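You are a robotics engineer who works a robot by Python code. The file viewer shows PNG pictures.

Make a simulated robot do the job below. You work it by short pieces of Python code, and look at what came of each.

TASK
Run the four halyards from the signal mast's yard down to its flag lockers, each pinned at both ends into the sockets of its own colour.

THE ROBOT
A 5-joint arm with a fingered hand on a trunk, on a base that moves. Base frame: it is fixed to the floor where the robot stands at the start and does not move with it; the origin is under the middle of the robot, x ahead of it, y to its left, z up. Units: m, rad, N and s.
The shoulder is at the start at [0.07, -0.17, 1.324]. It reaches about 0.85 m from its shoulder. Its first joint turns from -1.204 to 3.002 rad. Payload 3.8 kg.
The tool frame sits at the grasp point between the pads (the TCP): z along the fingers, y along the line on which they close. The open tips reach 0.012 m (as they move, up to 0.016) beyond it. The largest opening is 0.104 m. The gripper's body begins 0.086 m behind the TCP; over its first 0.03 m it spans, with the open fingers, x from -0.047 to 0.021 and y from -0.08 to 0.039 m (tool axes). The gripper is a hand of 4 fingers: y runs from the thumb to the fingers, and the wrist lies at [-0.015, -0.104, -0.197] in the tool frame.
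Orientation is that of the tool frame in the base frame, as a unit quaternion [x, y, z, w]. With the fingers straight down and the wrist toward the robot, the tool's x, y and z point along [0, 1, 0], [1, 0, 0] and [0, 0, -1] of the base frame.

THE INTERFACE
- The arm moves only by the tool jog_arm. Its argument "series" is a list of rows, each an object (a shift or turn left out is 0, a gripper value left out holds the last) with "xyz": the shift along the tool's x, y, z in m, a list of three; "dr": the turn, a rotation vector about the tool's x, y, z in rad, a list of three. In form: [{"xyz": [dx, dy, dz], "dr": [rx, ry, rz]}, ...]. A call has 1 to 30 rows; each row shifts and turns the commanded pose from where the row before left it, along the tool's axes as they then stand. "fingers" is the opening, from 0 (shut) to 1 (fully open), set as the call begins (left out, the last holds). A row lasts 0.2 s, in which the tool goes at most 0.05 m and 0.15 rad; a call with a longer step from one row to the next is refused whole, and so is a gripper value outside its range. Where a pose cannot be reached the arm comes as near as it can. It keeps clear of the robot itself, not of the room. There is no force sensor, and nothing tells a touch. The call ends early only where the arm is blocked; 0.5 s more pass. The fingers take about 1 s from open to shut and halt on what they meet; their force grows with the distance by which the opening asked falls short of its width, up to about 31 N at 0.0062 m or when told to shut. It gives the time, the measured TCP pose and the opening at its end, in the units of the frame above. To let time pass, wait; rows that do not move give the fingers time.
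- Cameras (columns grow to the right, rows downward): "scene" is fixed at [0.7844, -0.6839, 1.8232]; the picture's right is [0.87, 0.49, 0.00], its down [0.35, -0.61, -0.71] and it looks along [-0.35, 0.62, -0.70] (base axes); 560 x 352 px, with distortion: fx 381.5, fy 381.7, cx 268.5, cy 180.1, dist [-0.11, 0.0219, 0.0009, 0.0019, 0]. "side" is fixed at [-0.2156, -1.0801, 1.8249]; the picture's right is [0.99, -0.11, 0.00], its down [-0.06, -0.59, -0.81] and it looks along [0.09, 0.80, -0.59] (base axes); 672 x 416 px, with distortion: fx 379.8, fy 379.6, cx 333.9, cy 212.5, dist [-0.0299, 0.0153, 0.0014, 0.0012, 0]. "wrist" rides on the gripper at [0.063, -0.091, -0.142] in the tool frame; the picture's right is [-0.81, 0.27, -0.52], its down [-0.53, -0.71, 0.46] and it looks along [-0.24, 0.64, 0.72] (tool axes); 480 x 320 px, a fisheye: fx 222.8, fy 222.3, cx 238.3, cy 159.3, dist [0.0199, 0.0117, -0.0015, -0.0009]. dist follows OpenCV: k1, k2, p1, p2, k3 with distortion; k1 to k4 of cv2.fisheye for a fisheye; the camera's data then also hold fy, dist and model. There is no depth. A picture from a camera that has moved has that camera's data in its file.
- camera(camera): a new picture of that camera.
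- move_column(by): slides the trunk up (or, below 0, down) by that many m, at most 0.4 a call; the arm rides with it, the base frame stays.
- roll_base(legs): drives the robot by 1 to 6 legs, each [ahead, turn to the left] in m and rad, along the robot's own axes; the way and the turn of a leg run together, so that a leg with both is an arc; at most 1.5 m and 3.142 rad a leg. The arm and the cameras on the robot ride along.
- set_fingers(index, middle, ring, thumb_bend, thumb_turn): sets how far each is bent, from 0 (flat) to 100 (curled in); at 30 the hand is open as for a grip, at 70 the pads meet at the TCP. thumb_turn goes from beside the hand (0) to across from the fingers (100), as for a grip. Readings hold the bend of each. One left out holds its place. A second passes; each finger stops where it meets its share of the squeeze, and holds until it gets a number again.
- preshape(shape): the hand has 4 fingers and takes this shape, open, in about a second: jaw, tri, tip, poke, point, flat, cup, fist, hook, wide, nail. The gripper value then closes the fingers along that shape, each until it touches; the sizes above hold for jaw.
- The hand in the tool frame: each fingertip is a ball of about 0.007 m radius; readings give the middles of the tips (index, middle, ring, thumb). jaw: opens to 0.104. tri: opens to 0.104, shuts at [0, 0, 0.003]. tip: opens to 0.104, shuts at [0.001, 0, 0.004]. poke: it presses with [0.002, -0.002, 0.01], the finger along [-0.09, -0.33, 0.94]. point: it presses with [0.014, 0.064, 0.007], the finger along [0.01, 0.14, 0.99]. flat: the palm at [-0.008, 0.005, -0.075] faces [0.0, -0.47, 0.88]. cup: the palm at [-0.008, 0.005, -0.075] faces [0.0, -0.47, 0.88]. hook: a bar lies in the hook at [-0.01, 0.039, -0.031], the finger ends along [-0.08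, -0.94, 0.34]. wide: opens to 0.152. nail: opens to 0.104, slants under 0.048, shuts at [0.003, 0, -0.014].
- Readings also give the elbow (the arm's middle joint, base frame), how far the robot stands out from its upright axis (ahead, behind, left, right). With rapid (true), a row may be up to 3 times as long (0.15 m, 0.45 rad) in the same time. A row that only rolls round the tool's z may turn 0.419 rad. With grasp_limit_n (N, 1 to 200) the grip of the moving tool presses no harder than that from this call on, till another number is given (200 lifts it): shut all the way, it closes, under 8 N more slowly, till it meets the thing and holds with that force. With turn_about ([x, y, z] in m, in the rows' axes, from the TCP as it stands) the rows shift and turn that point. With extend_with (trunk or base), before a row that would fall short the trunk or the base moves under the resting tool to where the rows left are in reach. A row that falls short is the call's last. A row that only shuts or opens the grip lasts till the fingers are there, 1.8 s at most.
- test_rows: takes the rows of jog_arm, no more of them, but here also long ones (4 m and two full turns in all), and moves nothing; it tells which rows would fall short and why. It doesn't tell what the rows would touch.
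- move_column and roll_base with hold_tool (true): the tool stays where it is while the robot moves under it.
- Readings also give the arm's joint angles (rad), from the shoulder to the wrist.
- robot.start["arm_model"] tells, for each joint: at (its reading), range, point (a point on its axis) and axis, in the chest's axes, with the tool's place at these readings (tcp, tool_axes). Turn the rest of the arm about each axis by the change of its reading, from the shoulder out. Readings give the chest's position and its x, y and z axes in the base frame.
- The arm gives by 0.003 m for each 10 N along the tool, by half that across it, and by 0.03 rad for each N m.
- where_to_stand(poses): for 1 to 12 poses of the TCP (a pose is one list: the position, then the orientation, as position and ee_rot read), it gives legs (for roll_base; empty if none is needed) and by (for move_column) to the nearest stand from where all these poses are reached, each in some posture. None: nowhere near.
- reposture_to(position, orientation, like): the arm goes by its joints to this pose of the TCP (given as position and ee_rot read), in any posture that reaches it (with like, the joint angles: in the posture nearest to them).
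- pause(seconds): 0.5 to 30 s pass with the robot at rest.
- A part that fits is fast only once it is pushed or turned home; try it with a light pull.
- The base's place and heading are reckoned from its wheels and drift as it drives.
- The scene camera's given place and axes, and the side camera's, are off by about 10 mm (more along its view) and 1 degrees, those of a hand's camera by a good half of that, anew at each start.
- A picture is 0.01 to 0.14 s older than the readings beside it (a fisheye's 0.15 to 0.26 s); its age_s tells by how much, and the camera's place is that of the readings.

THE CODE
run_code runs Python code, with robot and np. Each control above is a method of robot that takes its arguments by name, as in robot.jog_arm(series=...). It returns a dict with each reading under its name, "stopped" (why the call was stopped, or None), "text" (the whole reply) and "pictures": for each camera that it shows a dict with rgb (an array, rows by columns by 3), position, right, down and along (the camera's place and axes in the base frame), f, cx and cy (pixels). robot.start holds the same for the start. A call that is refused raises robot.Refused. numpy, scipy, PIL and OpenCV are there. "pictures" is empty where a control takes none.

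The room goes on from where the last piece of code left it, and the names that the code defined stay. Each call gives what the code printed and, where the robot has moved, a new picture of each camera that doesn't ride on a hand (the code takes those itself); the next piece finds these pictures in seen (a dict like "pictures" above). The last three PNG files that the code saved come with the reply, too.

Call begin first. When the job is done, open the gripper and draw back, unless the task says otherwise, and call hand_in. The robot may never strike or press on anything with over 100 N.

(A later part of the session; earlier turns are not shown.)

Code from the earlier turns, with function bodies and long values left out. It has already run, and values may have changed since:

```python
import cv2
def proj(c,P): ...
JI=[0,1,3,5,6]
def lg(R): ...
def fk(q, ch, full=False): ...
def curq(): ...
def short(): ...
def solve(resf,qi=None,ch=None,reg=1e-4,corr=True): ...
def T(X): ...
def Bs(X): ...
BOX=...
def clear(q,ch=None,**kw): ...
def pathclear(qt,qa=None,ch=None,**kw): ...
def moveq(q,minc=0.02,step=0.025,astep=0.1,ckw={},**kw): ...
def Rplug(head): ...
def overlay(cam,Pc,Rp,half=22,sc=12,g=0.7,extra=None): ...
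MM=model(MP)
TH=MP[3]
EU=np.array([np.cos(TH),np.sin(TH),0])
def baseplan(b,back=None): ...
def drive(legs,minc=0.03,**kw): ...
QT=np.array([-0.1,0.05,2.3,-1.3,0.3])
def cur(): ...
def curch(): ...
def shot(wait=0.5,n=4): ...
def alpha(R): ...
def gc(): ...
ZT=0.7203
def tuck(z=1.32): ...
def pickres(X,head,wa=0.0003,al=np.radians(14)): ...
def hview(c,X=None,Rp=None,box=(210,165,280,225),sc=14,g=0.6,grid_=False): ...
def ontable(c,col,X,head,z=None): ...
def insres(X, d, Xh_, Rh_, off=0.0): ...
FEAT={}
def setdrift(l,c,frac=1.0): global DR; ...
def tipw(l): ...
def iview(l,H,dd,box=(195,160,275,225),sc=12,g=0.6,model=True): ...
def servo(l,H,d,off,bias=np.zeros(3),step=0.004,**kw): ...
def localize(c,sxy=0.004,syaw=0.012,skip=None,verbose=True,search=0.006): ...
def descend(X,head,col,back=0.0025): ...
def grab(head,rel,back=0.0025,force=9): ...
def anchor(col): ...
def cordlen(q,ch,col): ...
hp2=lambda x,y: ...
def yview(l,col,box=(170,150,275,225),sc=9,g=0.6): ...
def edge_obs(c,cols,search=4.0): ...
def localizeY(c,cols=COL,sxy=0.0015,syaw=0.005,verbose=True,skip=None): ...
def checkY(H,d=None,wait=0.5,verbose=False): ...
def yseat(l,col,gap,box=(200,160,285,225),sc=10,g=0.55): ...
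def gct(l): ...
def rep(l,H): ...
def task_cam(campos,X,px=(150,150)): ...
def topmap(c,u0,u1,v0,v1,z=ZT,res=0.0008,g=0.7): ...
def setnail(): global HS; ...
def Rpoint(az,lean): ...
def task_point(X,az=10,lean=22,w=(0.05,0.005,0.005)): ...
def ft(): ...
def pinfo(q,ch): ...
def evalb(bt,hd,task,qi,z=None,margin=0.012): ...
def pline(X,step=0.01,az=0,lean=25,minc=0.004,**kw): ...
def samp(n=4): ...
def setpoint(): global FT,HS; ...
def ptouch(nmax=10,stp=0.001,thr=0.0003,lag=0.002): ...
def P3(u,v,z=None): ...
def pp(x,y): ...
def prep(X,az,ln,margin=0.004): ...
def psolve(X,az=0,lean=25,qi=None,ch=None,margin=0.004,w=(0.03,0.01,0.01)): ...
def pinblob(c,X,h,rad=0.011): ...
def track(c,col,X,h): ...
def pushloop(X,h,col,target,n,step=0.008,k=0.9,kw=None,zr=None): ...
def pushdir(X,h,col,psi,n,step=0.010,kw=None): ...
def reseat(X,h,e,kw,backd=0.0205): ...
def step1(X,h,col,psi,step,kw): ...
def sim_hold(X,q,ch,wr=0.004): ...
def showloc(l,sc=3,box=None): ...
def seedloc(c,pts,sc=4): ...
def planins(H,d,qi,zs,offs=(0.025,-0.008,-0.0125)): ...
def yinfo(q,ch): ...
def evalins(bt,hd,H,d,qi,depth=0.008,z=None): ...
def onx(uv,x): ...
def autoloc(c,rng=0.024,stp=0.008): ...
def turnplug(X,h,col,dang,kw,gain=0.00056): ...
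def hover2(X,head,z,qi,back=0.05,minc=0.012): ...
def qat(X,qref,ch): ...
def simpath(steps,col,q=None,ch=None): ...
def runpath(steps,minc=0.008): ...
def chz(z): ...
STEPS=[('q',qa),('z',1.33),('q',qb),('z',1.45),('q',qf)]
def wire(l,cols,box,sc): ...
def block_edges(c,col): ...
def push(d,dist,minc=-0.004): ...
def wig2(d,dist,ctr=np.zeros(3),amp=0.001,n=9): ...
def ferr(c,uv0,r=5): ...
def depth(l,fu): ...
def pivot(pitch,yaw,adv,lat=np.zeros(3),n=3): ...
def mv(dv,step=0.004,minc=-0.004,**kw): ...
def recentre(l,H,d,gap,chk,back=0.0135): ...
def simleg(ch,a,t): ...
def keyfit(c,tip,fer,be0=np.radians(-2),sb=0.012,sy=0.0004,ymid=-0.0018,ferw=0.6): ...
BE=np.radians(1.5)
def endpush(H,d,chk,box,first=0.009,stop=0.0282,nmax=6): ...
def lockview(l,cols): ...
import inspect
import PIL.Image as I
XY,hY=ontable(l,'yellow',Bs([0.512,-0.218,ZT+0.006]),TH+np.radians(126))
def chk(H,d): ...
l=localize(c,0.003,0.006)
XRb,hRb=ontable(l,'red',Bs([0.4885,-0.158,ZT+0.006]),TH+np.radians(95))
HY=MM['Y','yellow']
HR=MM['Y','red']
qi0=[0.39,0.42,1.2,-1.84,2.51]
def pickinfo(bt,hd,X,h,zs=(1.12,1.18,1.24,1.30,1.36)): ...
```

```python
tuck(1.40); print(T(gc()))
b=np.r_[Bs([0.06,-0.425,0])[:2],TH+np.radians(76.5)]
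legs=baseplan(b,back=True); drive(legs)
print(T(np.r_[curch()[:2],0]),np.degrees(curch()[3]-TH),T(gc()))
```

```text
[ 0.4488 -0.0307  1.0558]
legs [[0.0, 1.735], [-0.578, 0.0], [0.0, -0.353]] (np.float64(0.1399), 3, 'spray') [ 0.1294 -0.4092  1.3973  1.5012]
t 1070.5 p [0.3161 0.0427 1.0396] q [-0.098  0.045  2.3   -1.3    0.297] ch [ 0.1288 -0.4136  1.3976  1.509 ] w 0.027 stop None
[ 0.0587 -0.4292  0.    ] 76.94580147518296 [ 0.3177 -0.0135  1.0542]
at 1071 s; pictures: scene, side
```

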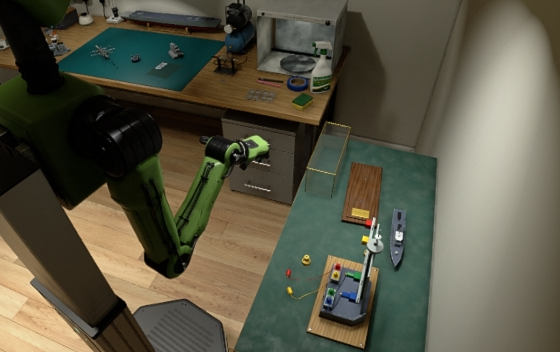

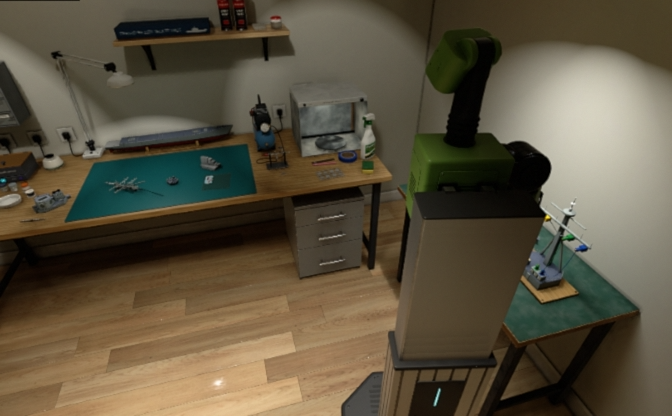

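```python
qv=qat(Bs([0.48,-0.24,0.93]),np.array([-0.3,0.45,1.7,-0.8,1.0]),curch()); print(qv,pathclear(curq(),qv))
moveq(qv,minc=0.05,step=0.04,astep=0.14)
c=shot(0.8); I.fromarray(showloc(c,4)).save('a.png')
print({k:(proj(c,F[0])[0]*4+2).round(0).tolist() for k,F in FEAT.items()})
```

```text
[-0.5993  0.7315  2.1947 -1.3203  0.9801] (np.float64(0.1298), 8, 'p_ygreen')
{('L', 'red'): [973.0, 511.0], ('Y', 'red'): [1311.0, 218.0], ('L', 'yellow'): [991.0, 577.0], ('Y', 'yellow'): [1370.0, 354.0], ('L', 'green'): [1027.0, 715.0], ('Y', 'green'): [1476.0, 672.0], ('L', 'blue'): [1045.0, 785.0], ('Y', 'blue'): [1515.0, 837.0], ('S', 0): [804.0, 420.0], ('S', 1): [937.0, 973.0], ('S', 2): [1021.0, 441.0], ('S', 3): [1139.0, 880.0], ('F', 0): [934.0, 533.0], ('F', 1): [945.0, 579.0], ('F', 2): [986.0, 737.0], ('F', 3): [998.0, 786.0]}
at 1074 s; pictures: scene, side, a.png
```

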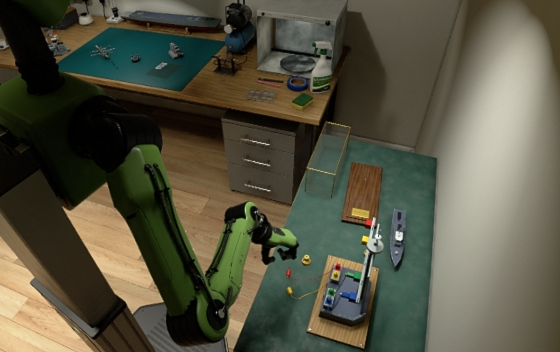

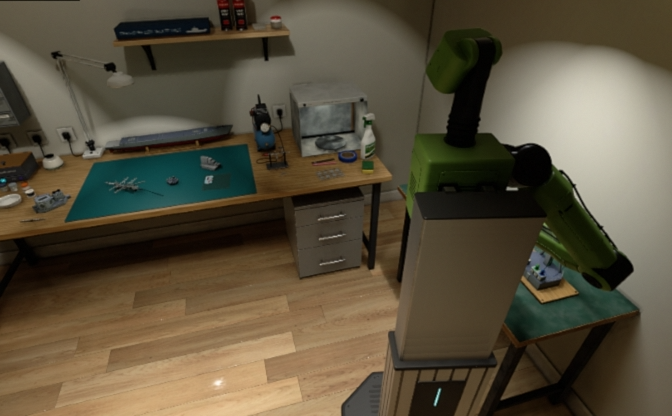

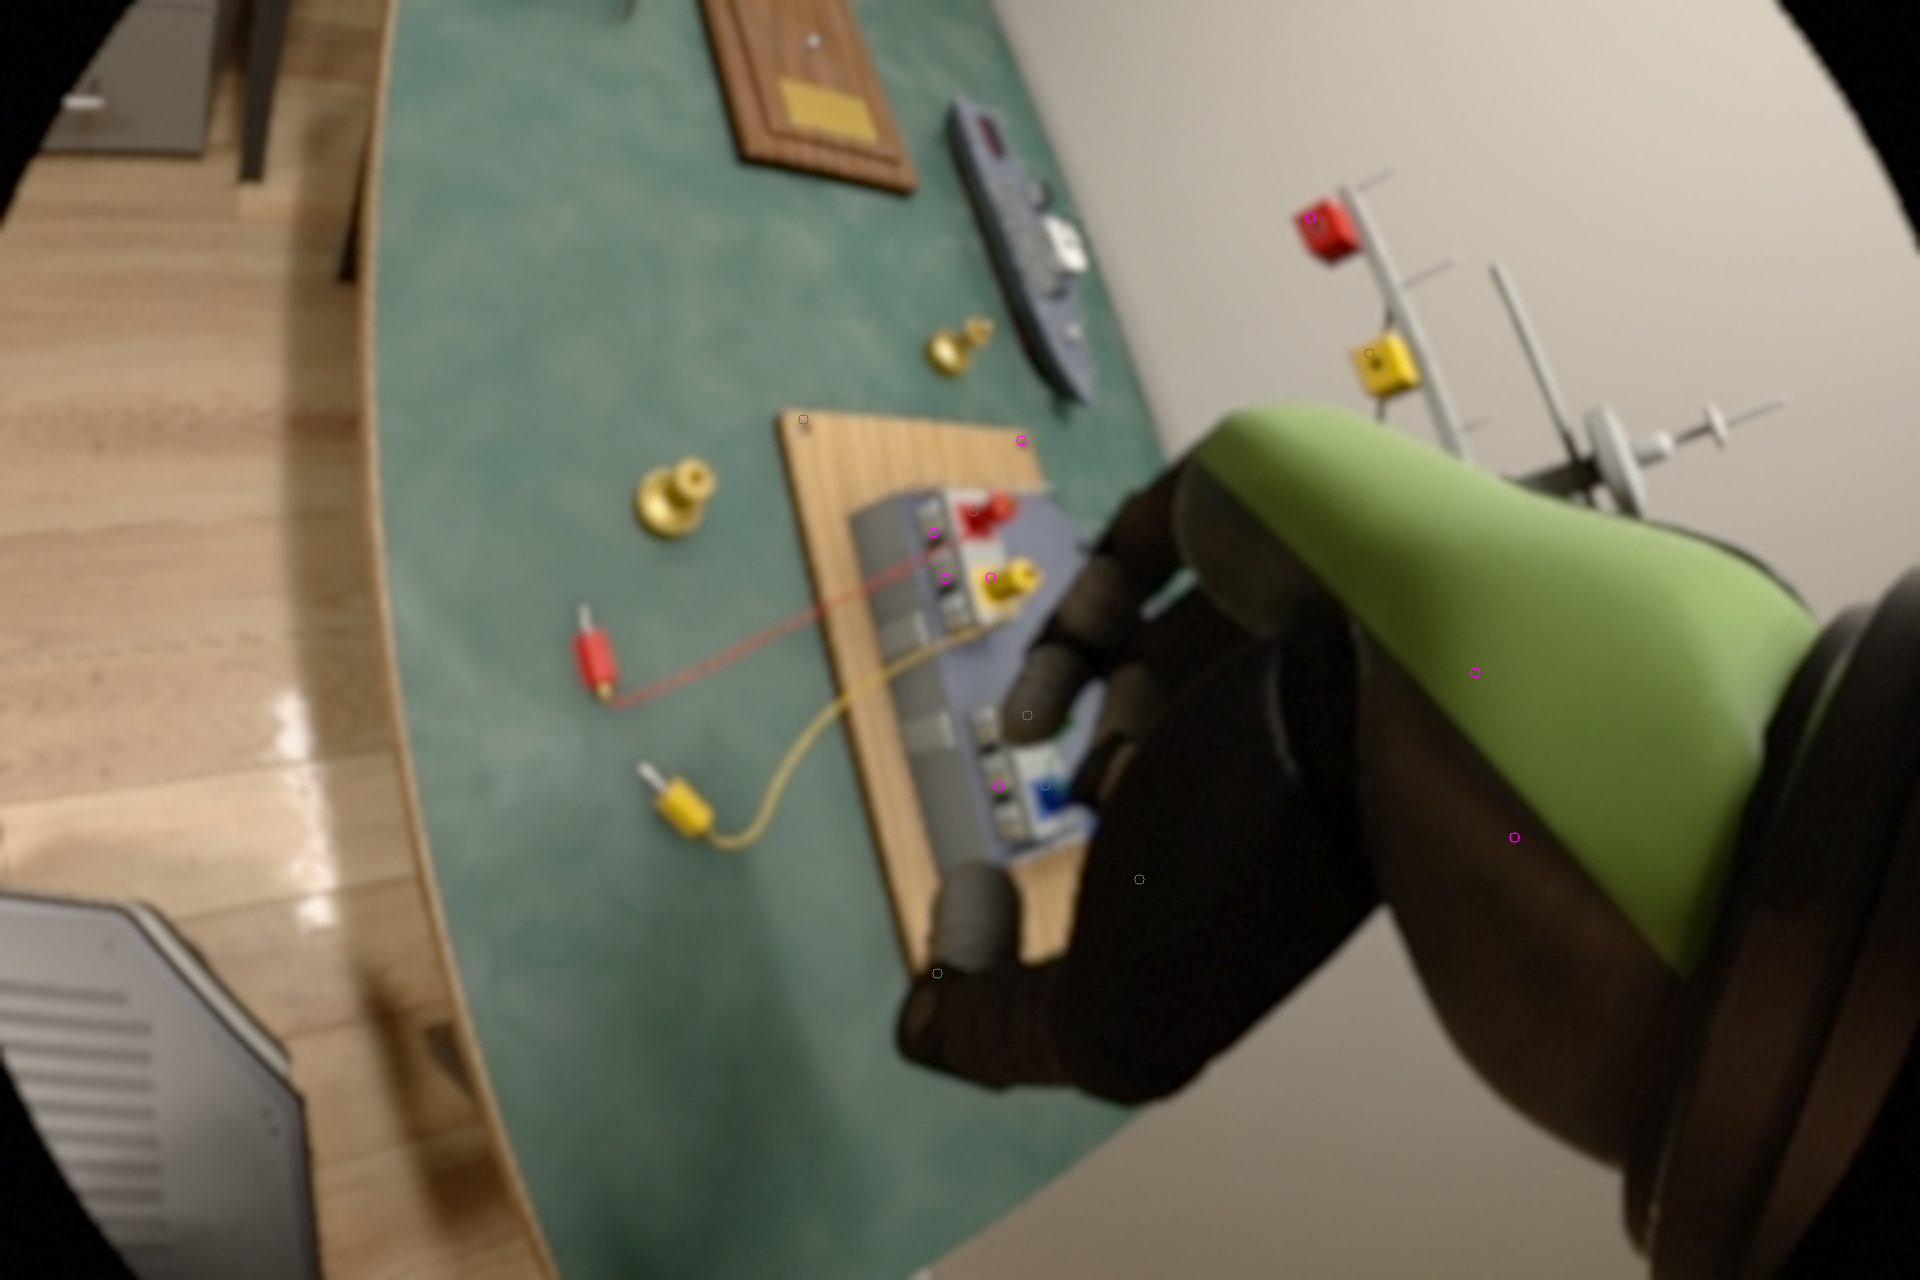

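```python
l=seedloc(c,{('Y','red'):(1316,226),('Y','yellow'):(1375,363),('S',0):(806,428),('S',2):(1022,448),('F',0):(936,542),('F',1):(948,589),('F',2):(990,747),('F',3):(1003,797)},4)
setdrift(l,c)
c=shot(0.6); l=localize(c,0.002,0.005); setdrift(l,c)
c=shot(0.6); l=localize(c,0.002,0.005)
print(T(np.r_[curch()[:2],0]),np.degrees(curch()[3]-TH))
XY,hY=ontable(l,'yellow',XY,hY); print(T(XY),np.degrees(hY-TH))
XRb,hRb=ontable(l,'red',XRb,hRb); print(T(XRb),np.degrees(hRb-TH))
bt=T(np.r_[curch()[:2],0])[:2]; hd=np.degrees(curch()[3]-TH)
pickinfo(bt,hd,XY,hY,zs=(1.26,1.30,1.34,1.38,1.42,1.46))
pickinfo(bt,hd,XRb,hRb,zs=(1.08,1.10,1.12,1.15,1.18,1.24))
q,ch,e=evalins(bt,hd,HY,EU,qi0); print('  Y e',e.round(4),end=''); yinfo(q,ch)
I.fromarray(np.hstack([overlay(l,XY,Rplug(hY),25,12,g=0.7),overlay(l,XRb,Rplug(hRb),25,12,g=0.7)])).save('a.png')
```

```text
seed [ 0.0006  0.0005 -0.0031 -0.0009  0.0051 -0.0004] 0.31965312889829534
DR [-0.0037  0.002  -0.0658]
loc [-0.0013  0.001   0.0002  0.0012  0.001  -0.0007] sd [0.0011 0.0012 0.0009] Yr:0.0 Yy:0.1 S0:0.3 F0:0.1 F1:0.0
DR [-0.0027  0.0027 -0.0656]
loc [-0.0017  0.0015 -0.0003  0.0003  0.0003 -0.0006] sd [0.001  0.0012 0.0008] Yr:0.0 Yy:0.1 S0:0.4 F0:0.1 F1:0.0
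[ 0.0589 -0.4234  0.    ] 76.81924737081926
[ 0.5136 -0.2189  0.7263] 125.55033705510414
[ 0.4891 -0.1577  0.7263] 94.12512409004151
   pick z1.26 a=13 e=0.0007 c=-0.000 | z1.3 a=17 e=0.0000 c=-0.001 | z1.34 a=15 e=0.0000 c=-0.001 | z1.38 a=15 e=0.0000 c=-0.001 | z1.42 a=14 e=0.0000 c=-0.001 | z1.46 a=14 e=0.0000 c=-0.001 [-0.14  0.36  0.71  0.04  0.96]
   pick z1.08 a=4 e=0.0000 c=-0.001 | z1.1 a=12 e=0.0000 c=-0.001 | z1.12 a=15 e=0.0020 c=0.000 | z1.15 a=14 e=0.0054 c=0.000 | z1.18 a=14 e=0.0086 c=-0.001 | z1.24 a=14 e=0.0141 c=-0.002 [-0.37  0.53  1.93 -1.25  1.6 ]
  Y e 0.0  q [ 0.54  0.53  0.79 -1.8   2.59] z 1.45 y [-0.   -1.   -0.08] z [ 0.19  0.08 -0.98] []
at 1075 s; pictures: scene, side, a.png
```

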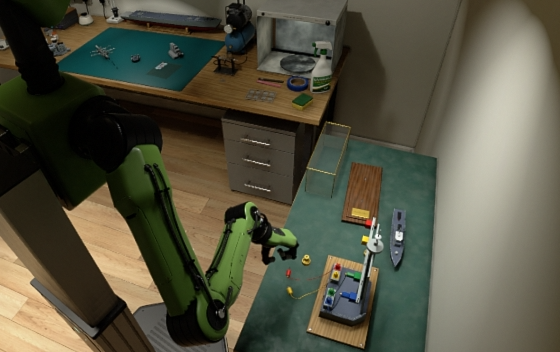

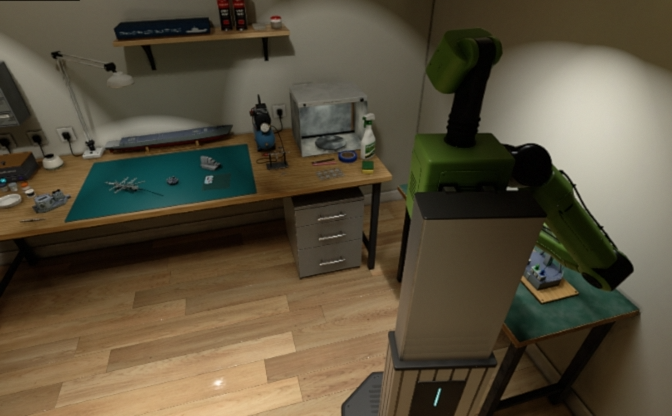

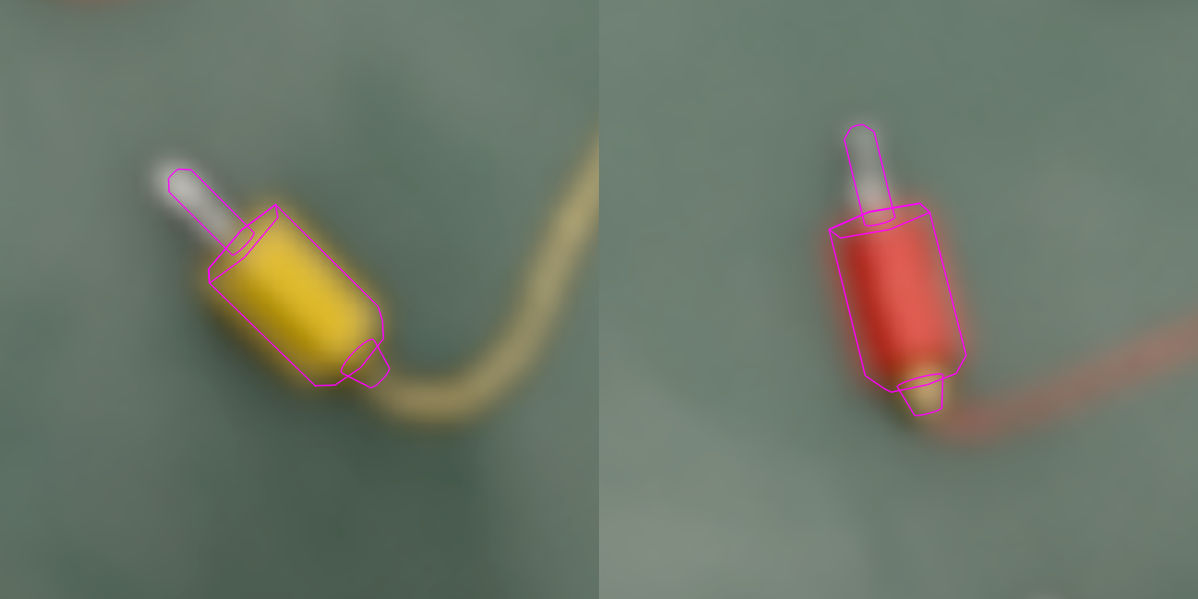

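```python
setnail()
hover2(XY,hY,curch()[2],[-0.29,0.41,1.1,-0.2,1.03])
X2,h2,rel,im=descend(XY,hY,'yellow'); I.fromarray(im).save('a.png'); print(T(X2),np.degrees(h2-TH))
```

```text
grasp q [-0.3661  0.4482  1.1966 -0.2277  1.0999] alpha 14.7 0.0 (np.float64(-0.0006), 2, 'table')
t 1076.5 p [ 0.5155 -0.143   0.7536] q [-0.524  0.497  1.412 -0.202  1.255] ch [ 0.1281 -0.4076  1.3968  1.5068] w 0.027 stop None
rel [ 0.0028  0.0004 -0.0085] dhead 2.0 alpha 14.4
[ 0.5135 -0.2186  0.7263] 127.50679263057783
at 1079 s; pictures: scene, side, a.png
```

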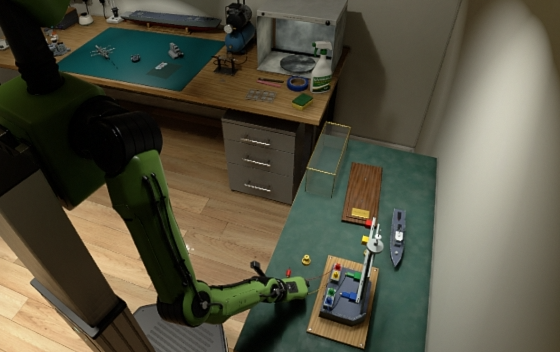

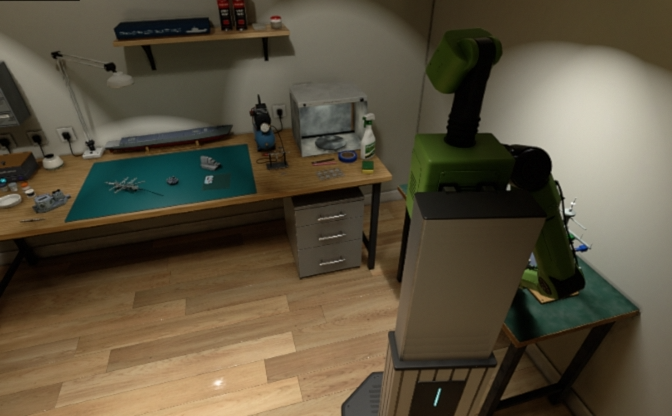

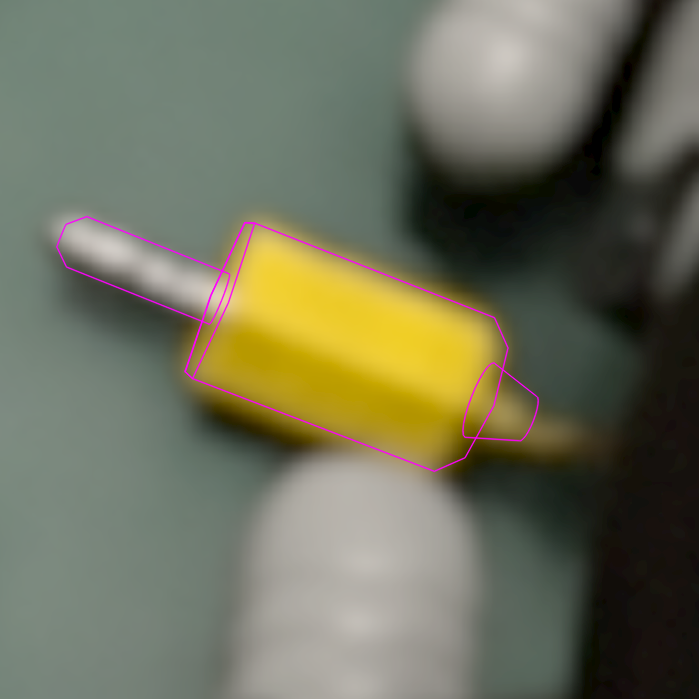

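```python
head=hY+np.radians(1.5)
c0,ca,cb=grab(head,rel,back=0.0027)
I.fromarray(np.hstack([cv2.resize(hview(x),None,fx=0.6,fy=0.6) for x in (c0,ca,cb)])).save('a.png')
I.fromarray(hview(cb,box=(205,165,280,225))).save('b.png')
try: print(STEPS)
except Exception as e: print(e)
```

```text
0 0.7302 0.7293 -0.0001 | 1 0.7281 0.7276 -0.0008 | 2 0.7279 0.7276 0.0001 | 3 0.7277 0.7275 0.0011 | 4 0.7278 0.7273 0.0019 | 
[ 0.5454 -0.1339  0.7279] [ 0.5444 -0.1335  0.7274]
w 0.0084 [0.0031, 0.0105, -0.0137] [0.002, -0.0134, -0.0159]
w 0.0081 [0.0031, 0.0105, -0.0137] [0.0032, -0.0125, -0.0167]
w 0.0071 [0.0041, 0.0083, -0.0143] [0.0032, -0.0132, -0.0143]
[('q', array([-0.2284,  0.4889,  2.1741, -1.3139,  0.9959])), ('z', 1.33), ('q', array([-0.0074,  0.3529,  1.7783, -1.6301,  1.9372])), ('z', 1.45), ('q', array([ 0.2845,  0.3814,  1.3861, -1.9207,  2.5643]))]
at 1088 s; pictures: scene, side, a.png, b.png
```

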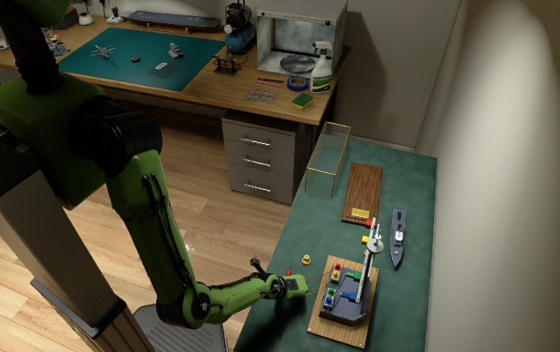

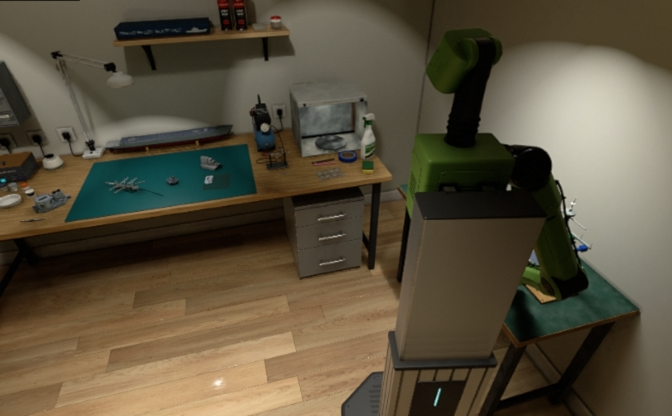

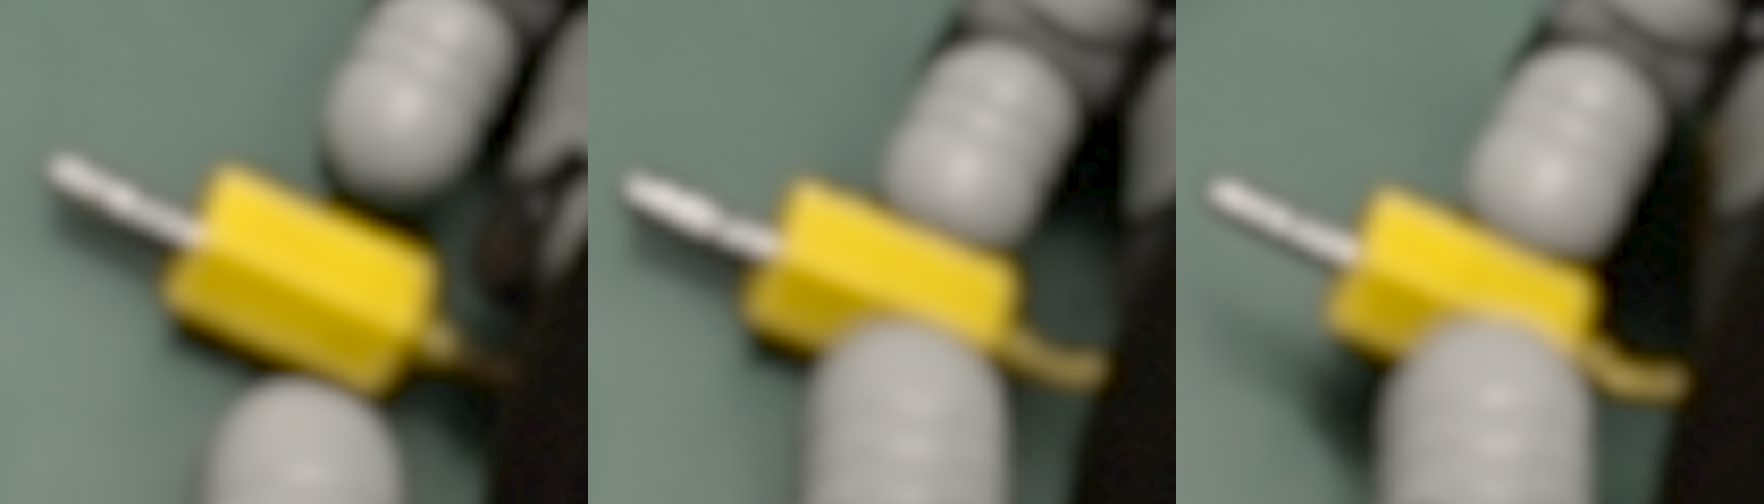

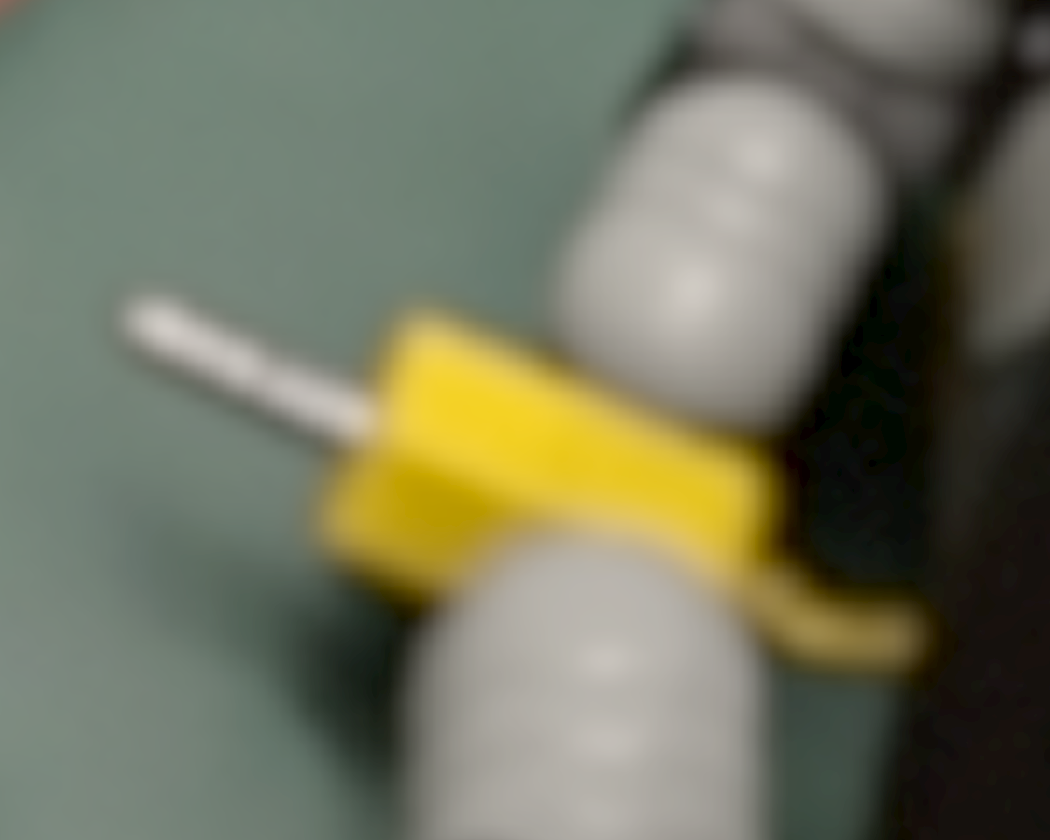

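```python
Xh,Rh=keyfit(cb,hp2(140,316),hp2(768,597),be0=BE,ymid=-0.0017)
H=MM['Y','yellow']; d=EU
qf,res=solve(insres(H,d,Xh,Rh,0.035),qi=[0.45,0.5,1.0,-1.9,2.6],ch=chz(1.45)); print(qf,np.abs(res).max())
for off in (0.035,0.0,-0.009):
    q_,res=solve(insres(H,d,Xh,Rh,off),qi=qf,ch=chz(1.45)); yinfo(q_,chz(1.45)); print(cordlen(q_,chz(1.45),'yellow'))
q0=curq()
qa=qat(Bs([0.535,-0.20,0.82]),q0+0.25*(qf-q0),curch())
qb=qat(Bs([0.575,-0.16,0.88]),q0+0.7*(qf-q0),curch())
STEPS=[('q',qa),('q',qb),('z',1.45),('q',qf)]
simpath(STEPS,'yellow')
```

```text
centre [ 0.0065 -0.0016 -0.0103] al,be [14.3979  1.5053] L 0.0007 tip [ 0.0288 -0.001  -0.0046] res [ 0.   0.  -0.1 -0.1  0.   0.   0.4]
[ 0.3704  0.4873  1.1225 -1.9249  2.7048] 3.296254967297475e-08
  q [ 0.37  0.49  1.12 -1.92  2.7 ] z 1.45 y [ 0.02 -0.99 -0.11] z [ 0.25  0.11 -0.96] []
0.14762178208067475
  q [ 0.45  0.53  0.97 -1.83  2.65] z 1.45 y [ 0.02 -0.99 -0.11] z [ 0.25  0.11 -0.96] []
0.14573952822309058
  q [ 0.47  0.53  0.92 -1.8   2.64] z 1.45 y [ 0.02 -0.99 -0.11] z [ 0.25  0.12 -0.96] []
0.14660841301526426
q [-0.23  0.89  0.05 -0.14  1.5 ] end [ 0.535 -0.2    0.82 ] zmin 0.82 cord 0.418 (np.float64(0.0519), 7, 'p_lgreen')
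q [-0.1   0.95  0.05 -0.37  2.27] end [ 0.575 -0.16   0.88 ] zmin 0.82 cord 0.109 (np.float64(0.0395), 3, 'p_lyellow')
z 1.45 end [ 0.575 -0.16   0.933] zmin 0.88 cord 0.137 (np.float64(0.0517), 9, 'ybyellow')
q [ 0.37  0.49  1.12 -1.92  2.7 ] end [ 0.279 -0.151  1.283] zmin 0.933 cord 0.593 (np.float64(0.0538), 5, 'ybyellow')
at 1088 s; pictures: none, as the robot has not moved
```

```python
print([ (j.get('at')) for j in robot.start['arm_model']['joints']] if 'joints' in robot.start['arm_model'] else robot.start['arm_model'])
names=set()
for k,f in list(globals().items()):
    if inspect.isfunction(f) and f.__globals__ is globals():
        def walk(co):
            s=set(co.co_names)
            for c_ in co.co_consts:
                if inspect.iscode(c_): s|=walk(c_)
            return s
        names|={n for n in walk(f.__code__) if n in globals() and not callable(globals()[n]) and not inspect.ismodule(globals()[n])}
print(sorted(names))
```

```text
{'at': [-0.08325, 0.01798, 0.0, 2.50996, 0.0, -1.78128, 0.01134], 'range': [[-1.15192, 2.96706], [-0.40143, 2.56563], [0.0, 0.0], [0.03491, 2.51327], [0.0, 0.0], [-2.00713, 2.00713], [-3.00197, 3.00197]], 'point': [[0.07, -0.1003, 0.0001], [0.07, -0.1694, 0.0001], [0.0615, -0.1713, -0.1014], [0.0713, -0.1755, -0.3407], [0.1532, -0.1745, -0.2916], [0.2795, -0.1717, -0.1461], [0.3126, -0.1725, -0.19]], 'axis': [[0.0, -1.0, 0.0001], [-0.9965, 0.0, 0.0831], [0.0, 0.0, 0.0], [0.0015, -0.9998, 0.018], [0.0, 0.0, 0.0], [0.0015, -0.9998, 0.018], [0.6016, -0.0135, -0.7987]], 'slides': [False, False, False, False, False, False, False], 'tcp': [0.384, -0.1597, -0.3435], 'tool_axes': [[0.0076, 0.9999, -0.0112], [1.0, -0.0076, -0.0001], [-0.0002, -0.0112, -0.9999]]}
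['BOX', 'BUSY', 'BW', 'CAMP', 'CAMR', 'COL', 'DR', 'EU', 'EV', 'EZ', 'FEAT', 'FT', 'GC', 'H', 'HE', 'HM', 'HS', 'HSN', 'JA', 'JI', 'JP', 'JR', 'LOG', 'MM', 'PIN', 'PL', 'PP', 'PRAD', 'QT', 'R0', 'Rh', 'RhN', 'S', 'SH', 'SKIP', 'STEP', 'TC', 'TF', 'TH', 'W', 'Xh', 'Xh0', 'XhN', 'YT', 'ZP', 'ZR', 'ZT', 'ax', 'c_', 'd', 'fu0', 'o', 'p0', 'pv', 'q0', 'robot', 'st', 'x']
at 1088 s; pictures: none, as the robot has not moved
```

```python
print(JI)
q0=np.array(robot.start['arm_model']['at'])[JI]
p,R=fk(curq(),curch()); print(p-cur()[0],lg(R.T@cur()[1]))
qc=curq()
qa=qat(Bs([0.535,-0.20,0.82]),qc+0.25*(qf-qc),curch())
qb=qat(Bs([0.575,-0.16,0.88]),qc+0.7*(qf-qc),curch())
STEPS=[('q',qa),('q',qb),('z',1.45),('q',qf)]
simpath(STEPS,'yellow'); print(qc)
```

```text
[0, 1, 3, 5, 6]
[-0.0005  0.0003  0.    ] [-0.0008 -0.0018 -0.0018]
q [-0.45  0.6   1.64 -0.79  1.5 ] end [ 0.535 -0.2    0.82 ] zmin 0.743 cord 0.159 (np.float64(0.015), 4, 'table')
q [-0.13  0.54  1.66 -1.55  2.22] end [ 0.575 -0.16   0.88 ] zmin 0.82 cord 0.114 (np.float64(0.042), 2, 'p_lyellow')
z 1.45 end [ 0.575 -0.16   0.933] zmin 0.88 cord 0.132 (np.float64(0.0594), 2, 'p_lyellow')
q [ 0.37  0.49  1.12 -1.92  2.7 ] end [ 0.622 -0.13   0.963] zmin 0.933 cord 0.148 (np.float64(0.0549), 5, 'p_ygreen')
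[-0.403  0.476  1.297 -0.318  1.094]
at 1088 s; pictures: none, as the robot has not moved
```

```python
runpath(STEPS); short()
BUSY={'yellow'}
c=shot(0.7); l=localizeY(c,sxy=0.003,verbose=True); t_,d_=tipw(l); print((T(t_-H)*1000).round(1),T(d_).round(3))
I.fromarray(showloc(l,3)).save('a.png'); I.fromarray(hview(c,box=(205,165,280,225))).save('b.png')
```

```text
w 0.007 [0.0041, 0.0083, -0.0143] [0.0032, -0.0132, -0.0143]
w 0.007 [0.0041, 0.0083, -0.0143] [0.0033, -0.0136, -0.0164]
w 0.007 [0.0041, 0.0083, -0.0143] [0.0033, -0.0136, -0.0164]
w 0.007 [0.0041, 0.0083, -0.0143] [0.0028, -0.0123, -0.0149]
t 1095.3 p [ 0.6366 -0.0236  0.9478] q [ 0.368  0.487  1.129 -1.925  2.707] ch [ 0.1275 -0.408   1.4495  1.5068] w 0.007 stop None
locY [ 0.0017  0.0006  0.0022 -0.0008 -0.001  -0.0012 -0.3144  0.    ] sd [0.0004 0.0003 0.0004] S0:0.3 r0:-0.7 r0:-0.5 r0:-0.5 r0:-0.2 r0:-0.4 r0:-0.3 r0:0.2 r0:0.2 y0:0.1 y0:0.0 y0:0.3 y0:0.2 y0:0.0 y0:-0.1 y0:-0.0 y0:-0.3 g0:0.3 g0:0.3 g0:0.3 g0:0.3 g0:0.2 g0:0.2 b0:0.1 b0:0.0 b0:0.0 b0:0.1 b0:0.0 b0:0.0
[-35.4  -0.1  -1.3] [1.    0.004 0.004]
at 1096 s; pictures: scene, side, a.png, b.png
```

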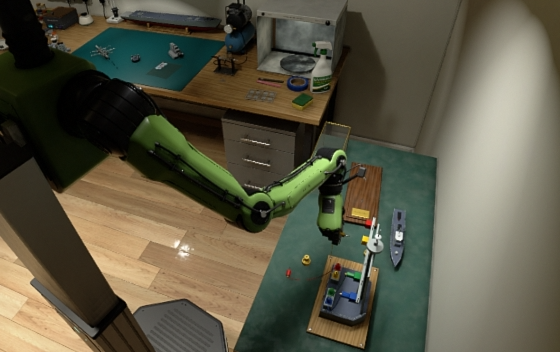

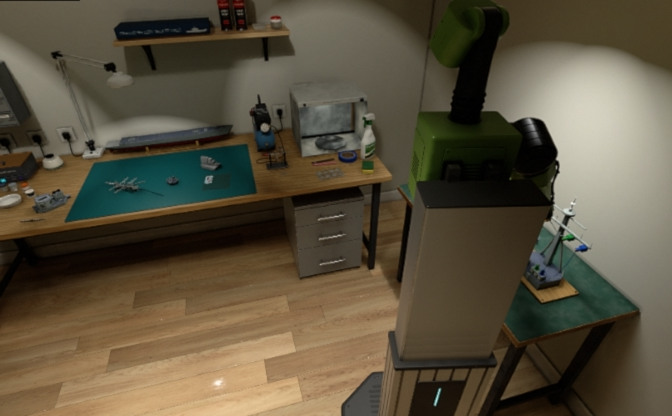

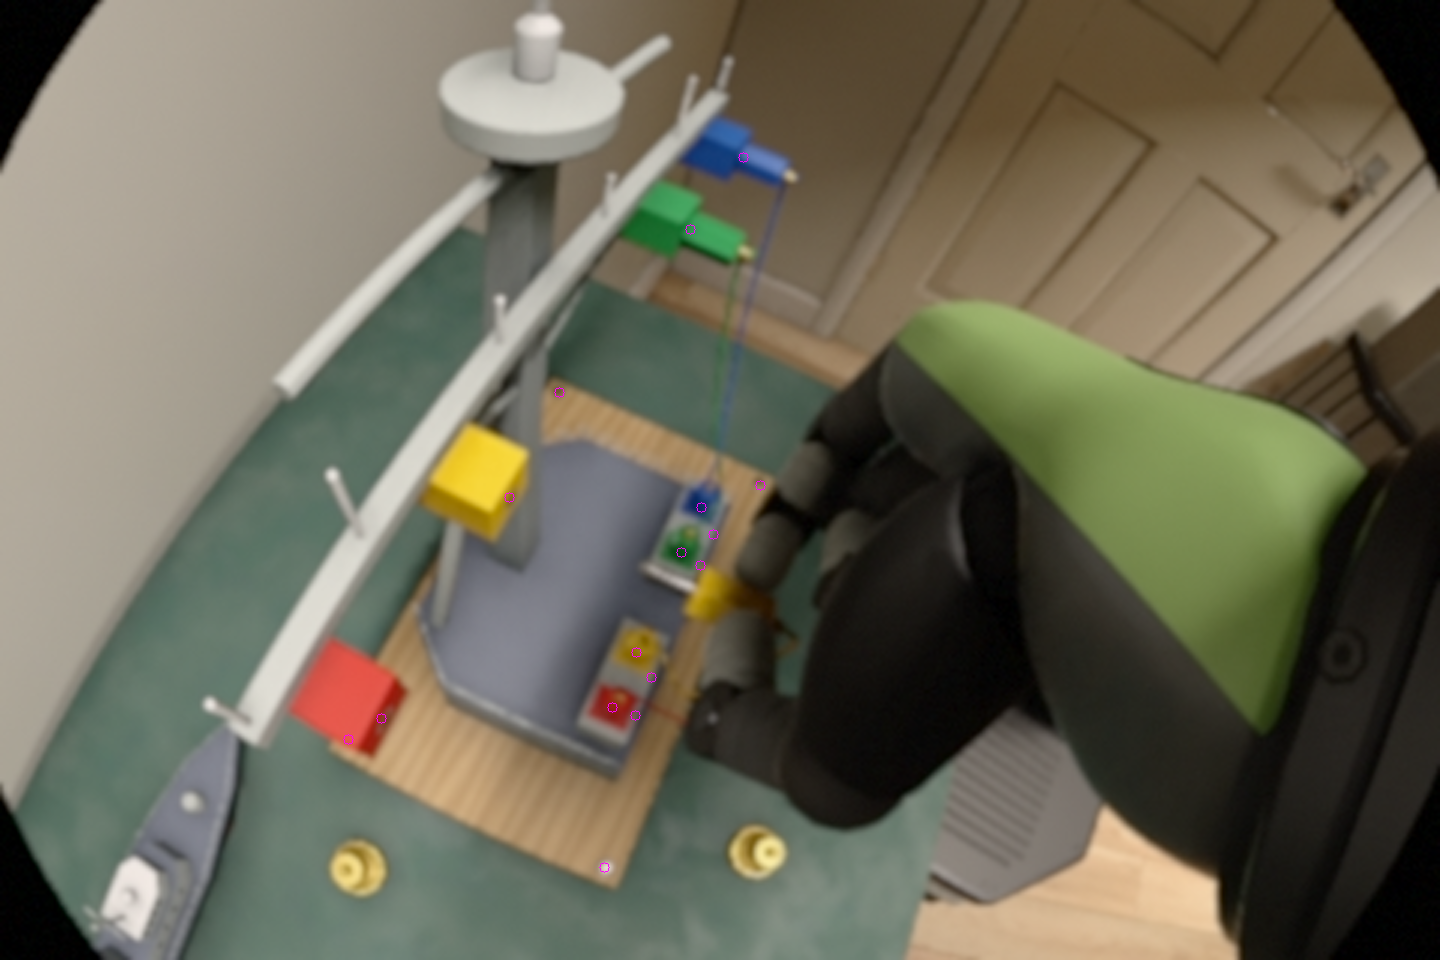

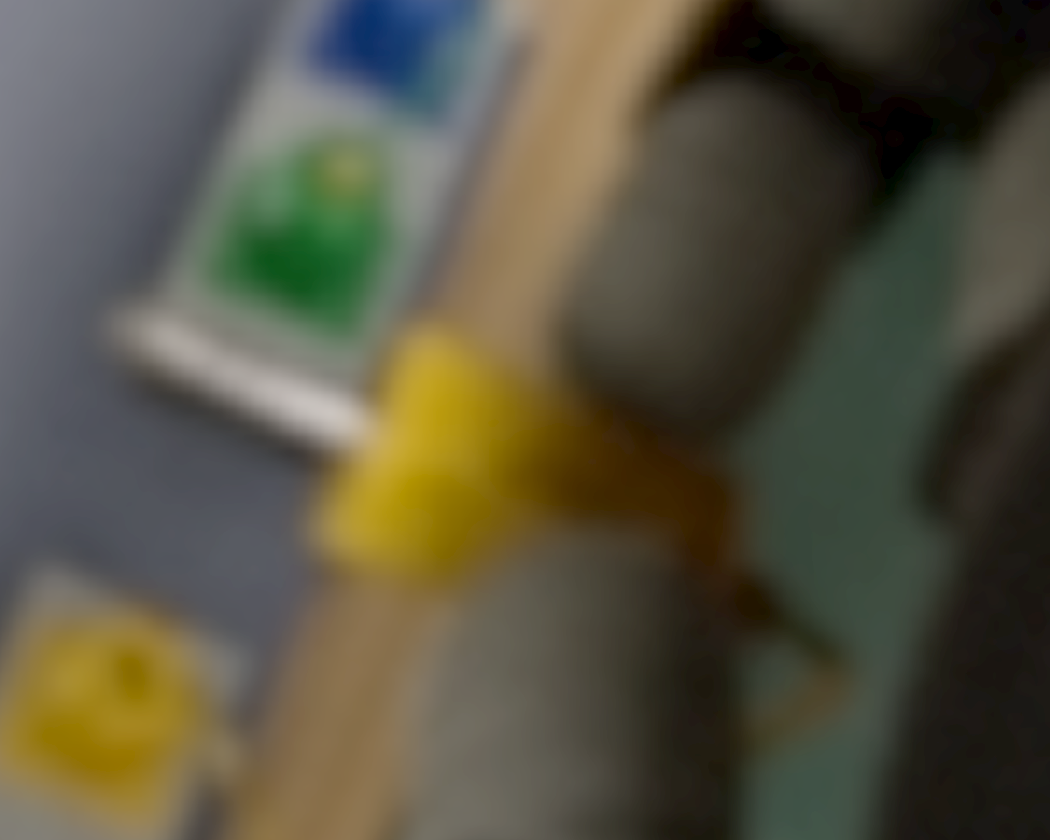

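```python
servo(l,H,d,0.014,step=0.007); l=checkY(H,verbose=True)
I.fromarray(hview(l,box=(205,165,280,225))).save('b.png'); I.fromarray(iview(l,H,d,box=(175,150,275,225),sc=10)).save('a.png')
```

```text
locY [ 0.0021  0.0005  0.0051 -0.0026 -0.0008 -0.0018 -0.3633  0.    ] sd [0.0004 0.0002 0.0003] S0:0.3 S2:2.0 S3:1.3 r0:-0.5 r0:-0.6 r0:-0.6 r0:-0.7 r0:-0.3 r0:-0.1 r0:0.0 r0:-0.0 y0:0.2 y0:0.1 y0:0.0 y0:-0.1 y0:0.0 y0:0.1 y0:0.9 y0:-0.4 g0:0.4 g0:0.4 g0:0.3 g0:0.2 g0:0.2 g0:0.2 b0:0.1 b0:-0.0 b0:-0.0 b0:0.1 b0:0.0 b0:0.0
tip-hole mm [-13.9   0.3  -0.1] dir [1.    0.004 0.001] n (3, 28) w 0.007
at 1098 s; pictures: scene, side, b.png, a.png
```

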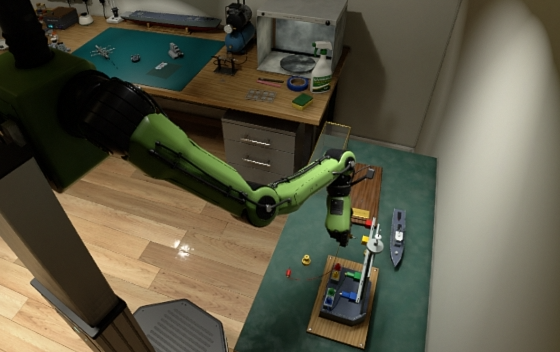

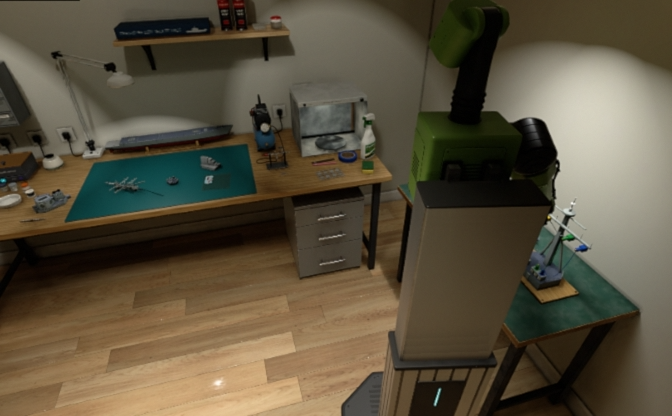

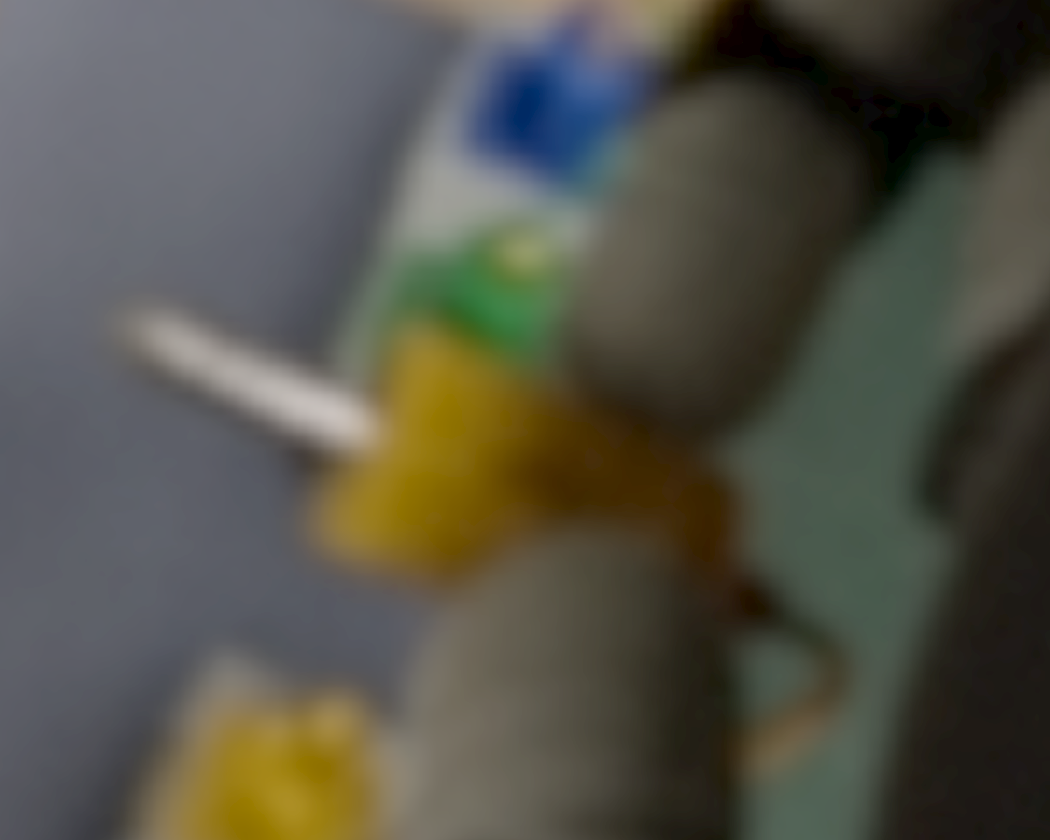

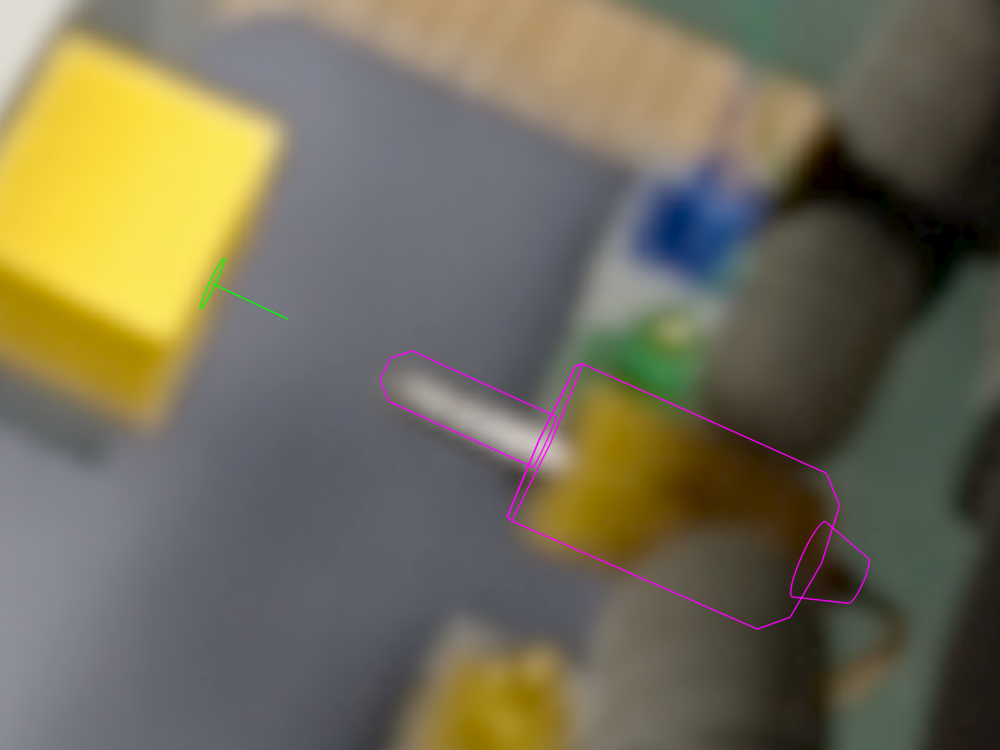

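```python
Xh,Rh=keyfit(l,hp2(138,326),hp2(757,602),be0=BE,ymid=-0.0017)
l=checkY(H)
servo(l,H,d,0.006); l=checkY(H)
servo(l,H,d,0.002,minc=0.002); l=checkY(H,verbose=True)
for i in range(2):
    t_,_=tipw(l); e=T(t_-H)
    if np.hypot(*e[1:])<0.0005: break
    servo(l,H,d,0.002,minc=0.002); l=checkY(H)
I.fromarray(iview(l,H,d,box=(185,150,275,225),sc=11)).save('a.png'); I.fromarray(showloc(l,3)).save('b.png')
```

```text
centre [ 0.0062 -0.0016 -0.0094] al,be [14.5074  1.5025] L 0.0004 tip [ 0.0284 -0.001  -0.0036] res [ 0.   0.  -0.  -0.   0.   0.   0.2]
tip-hole mm [-14.1   0.3  -1. ] dir [ 1.     0.004 -0.001] n (3, 28) w 0.007
tip-hole mm [-6.   0.3  0.3] dir [ 1.    -0.002 -0.002] n (1, 28) w 0.007
locY [ 0.0019 -0.0004 -0.002  -0.0004 -0.0022 -0.0017 -0.263   0.    ] sd [0.0004 0.0002 0.0003] S0:0.2 S2:0.4 r0:-0.7 r0:-0.8 r0:-0.7 r0:-0.5 r0:-0.5 r0:-0.5 r0:0.0 r0:-0.1 y0:0.1 y0:0.0 y0:-0.1 y0:-0.0 y0:-0.0 y0:0.0 y0:0.1 g0:0.4 g0:0.5 g0:0.5 g0:0.3 g0:0.3 g0:0.4 b0:0.2 b0:0.1 b0:0.1 b0:0.0 b0:0.1 b0:0.1
tip-hole mm [-1.8 -0.  -0.1] dir [ 1.    -0.002 -0.003] n (2, 27) w 0.007
at 1101 s; pictures: scene, side, a.png, b.png
```

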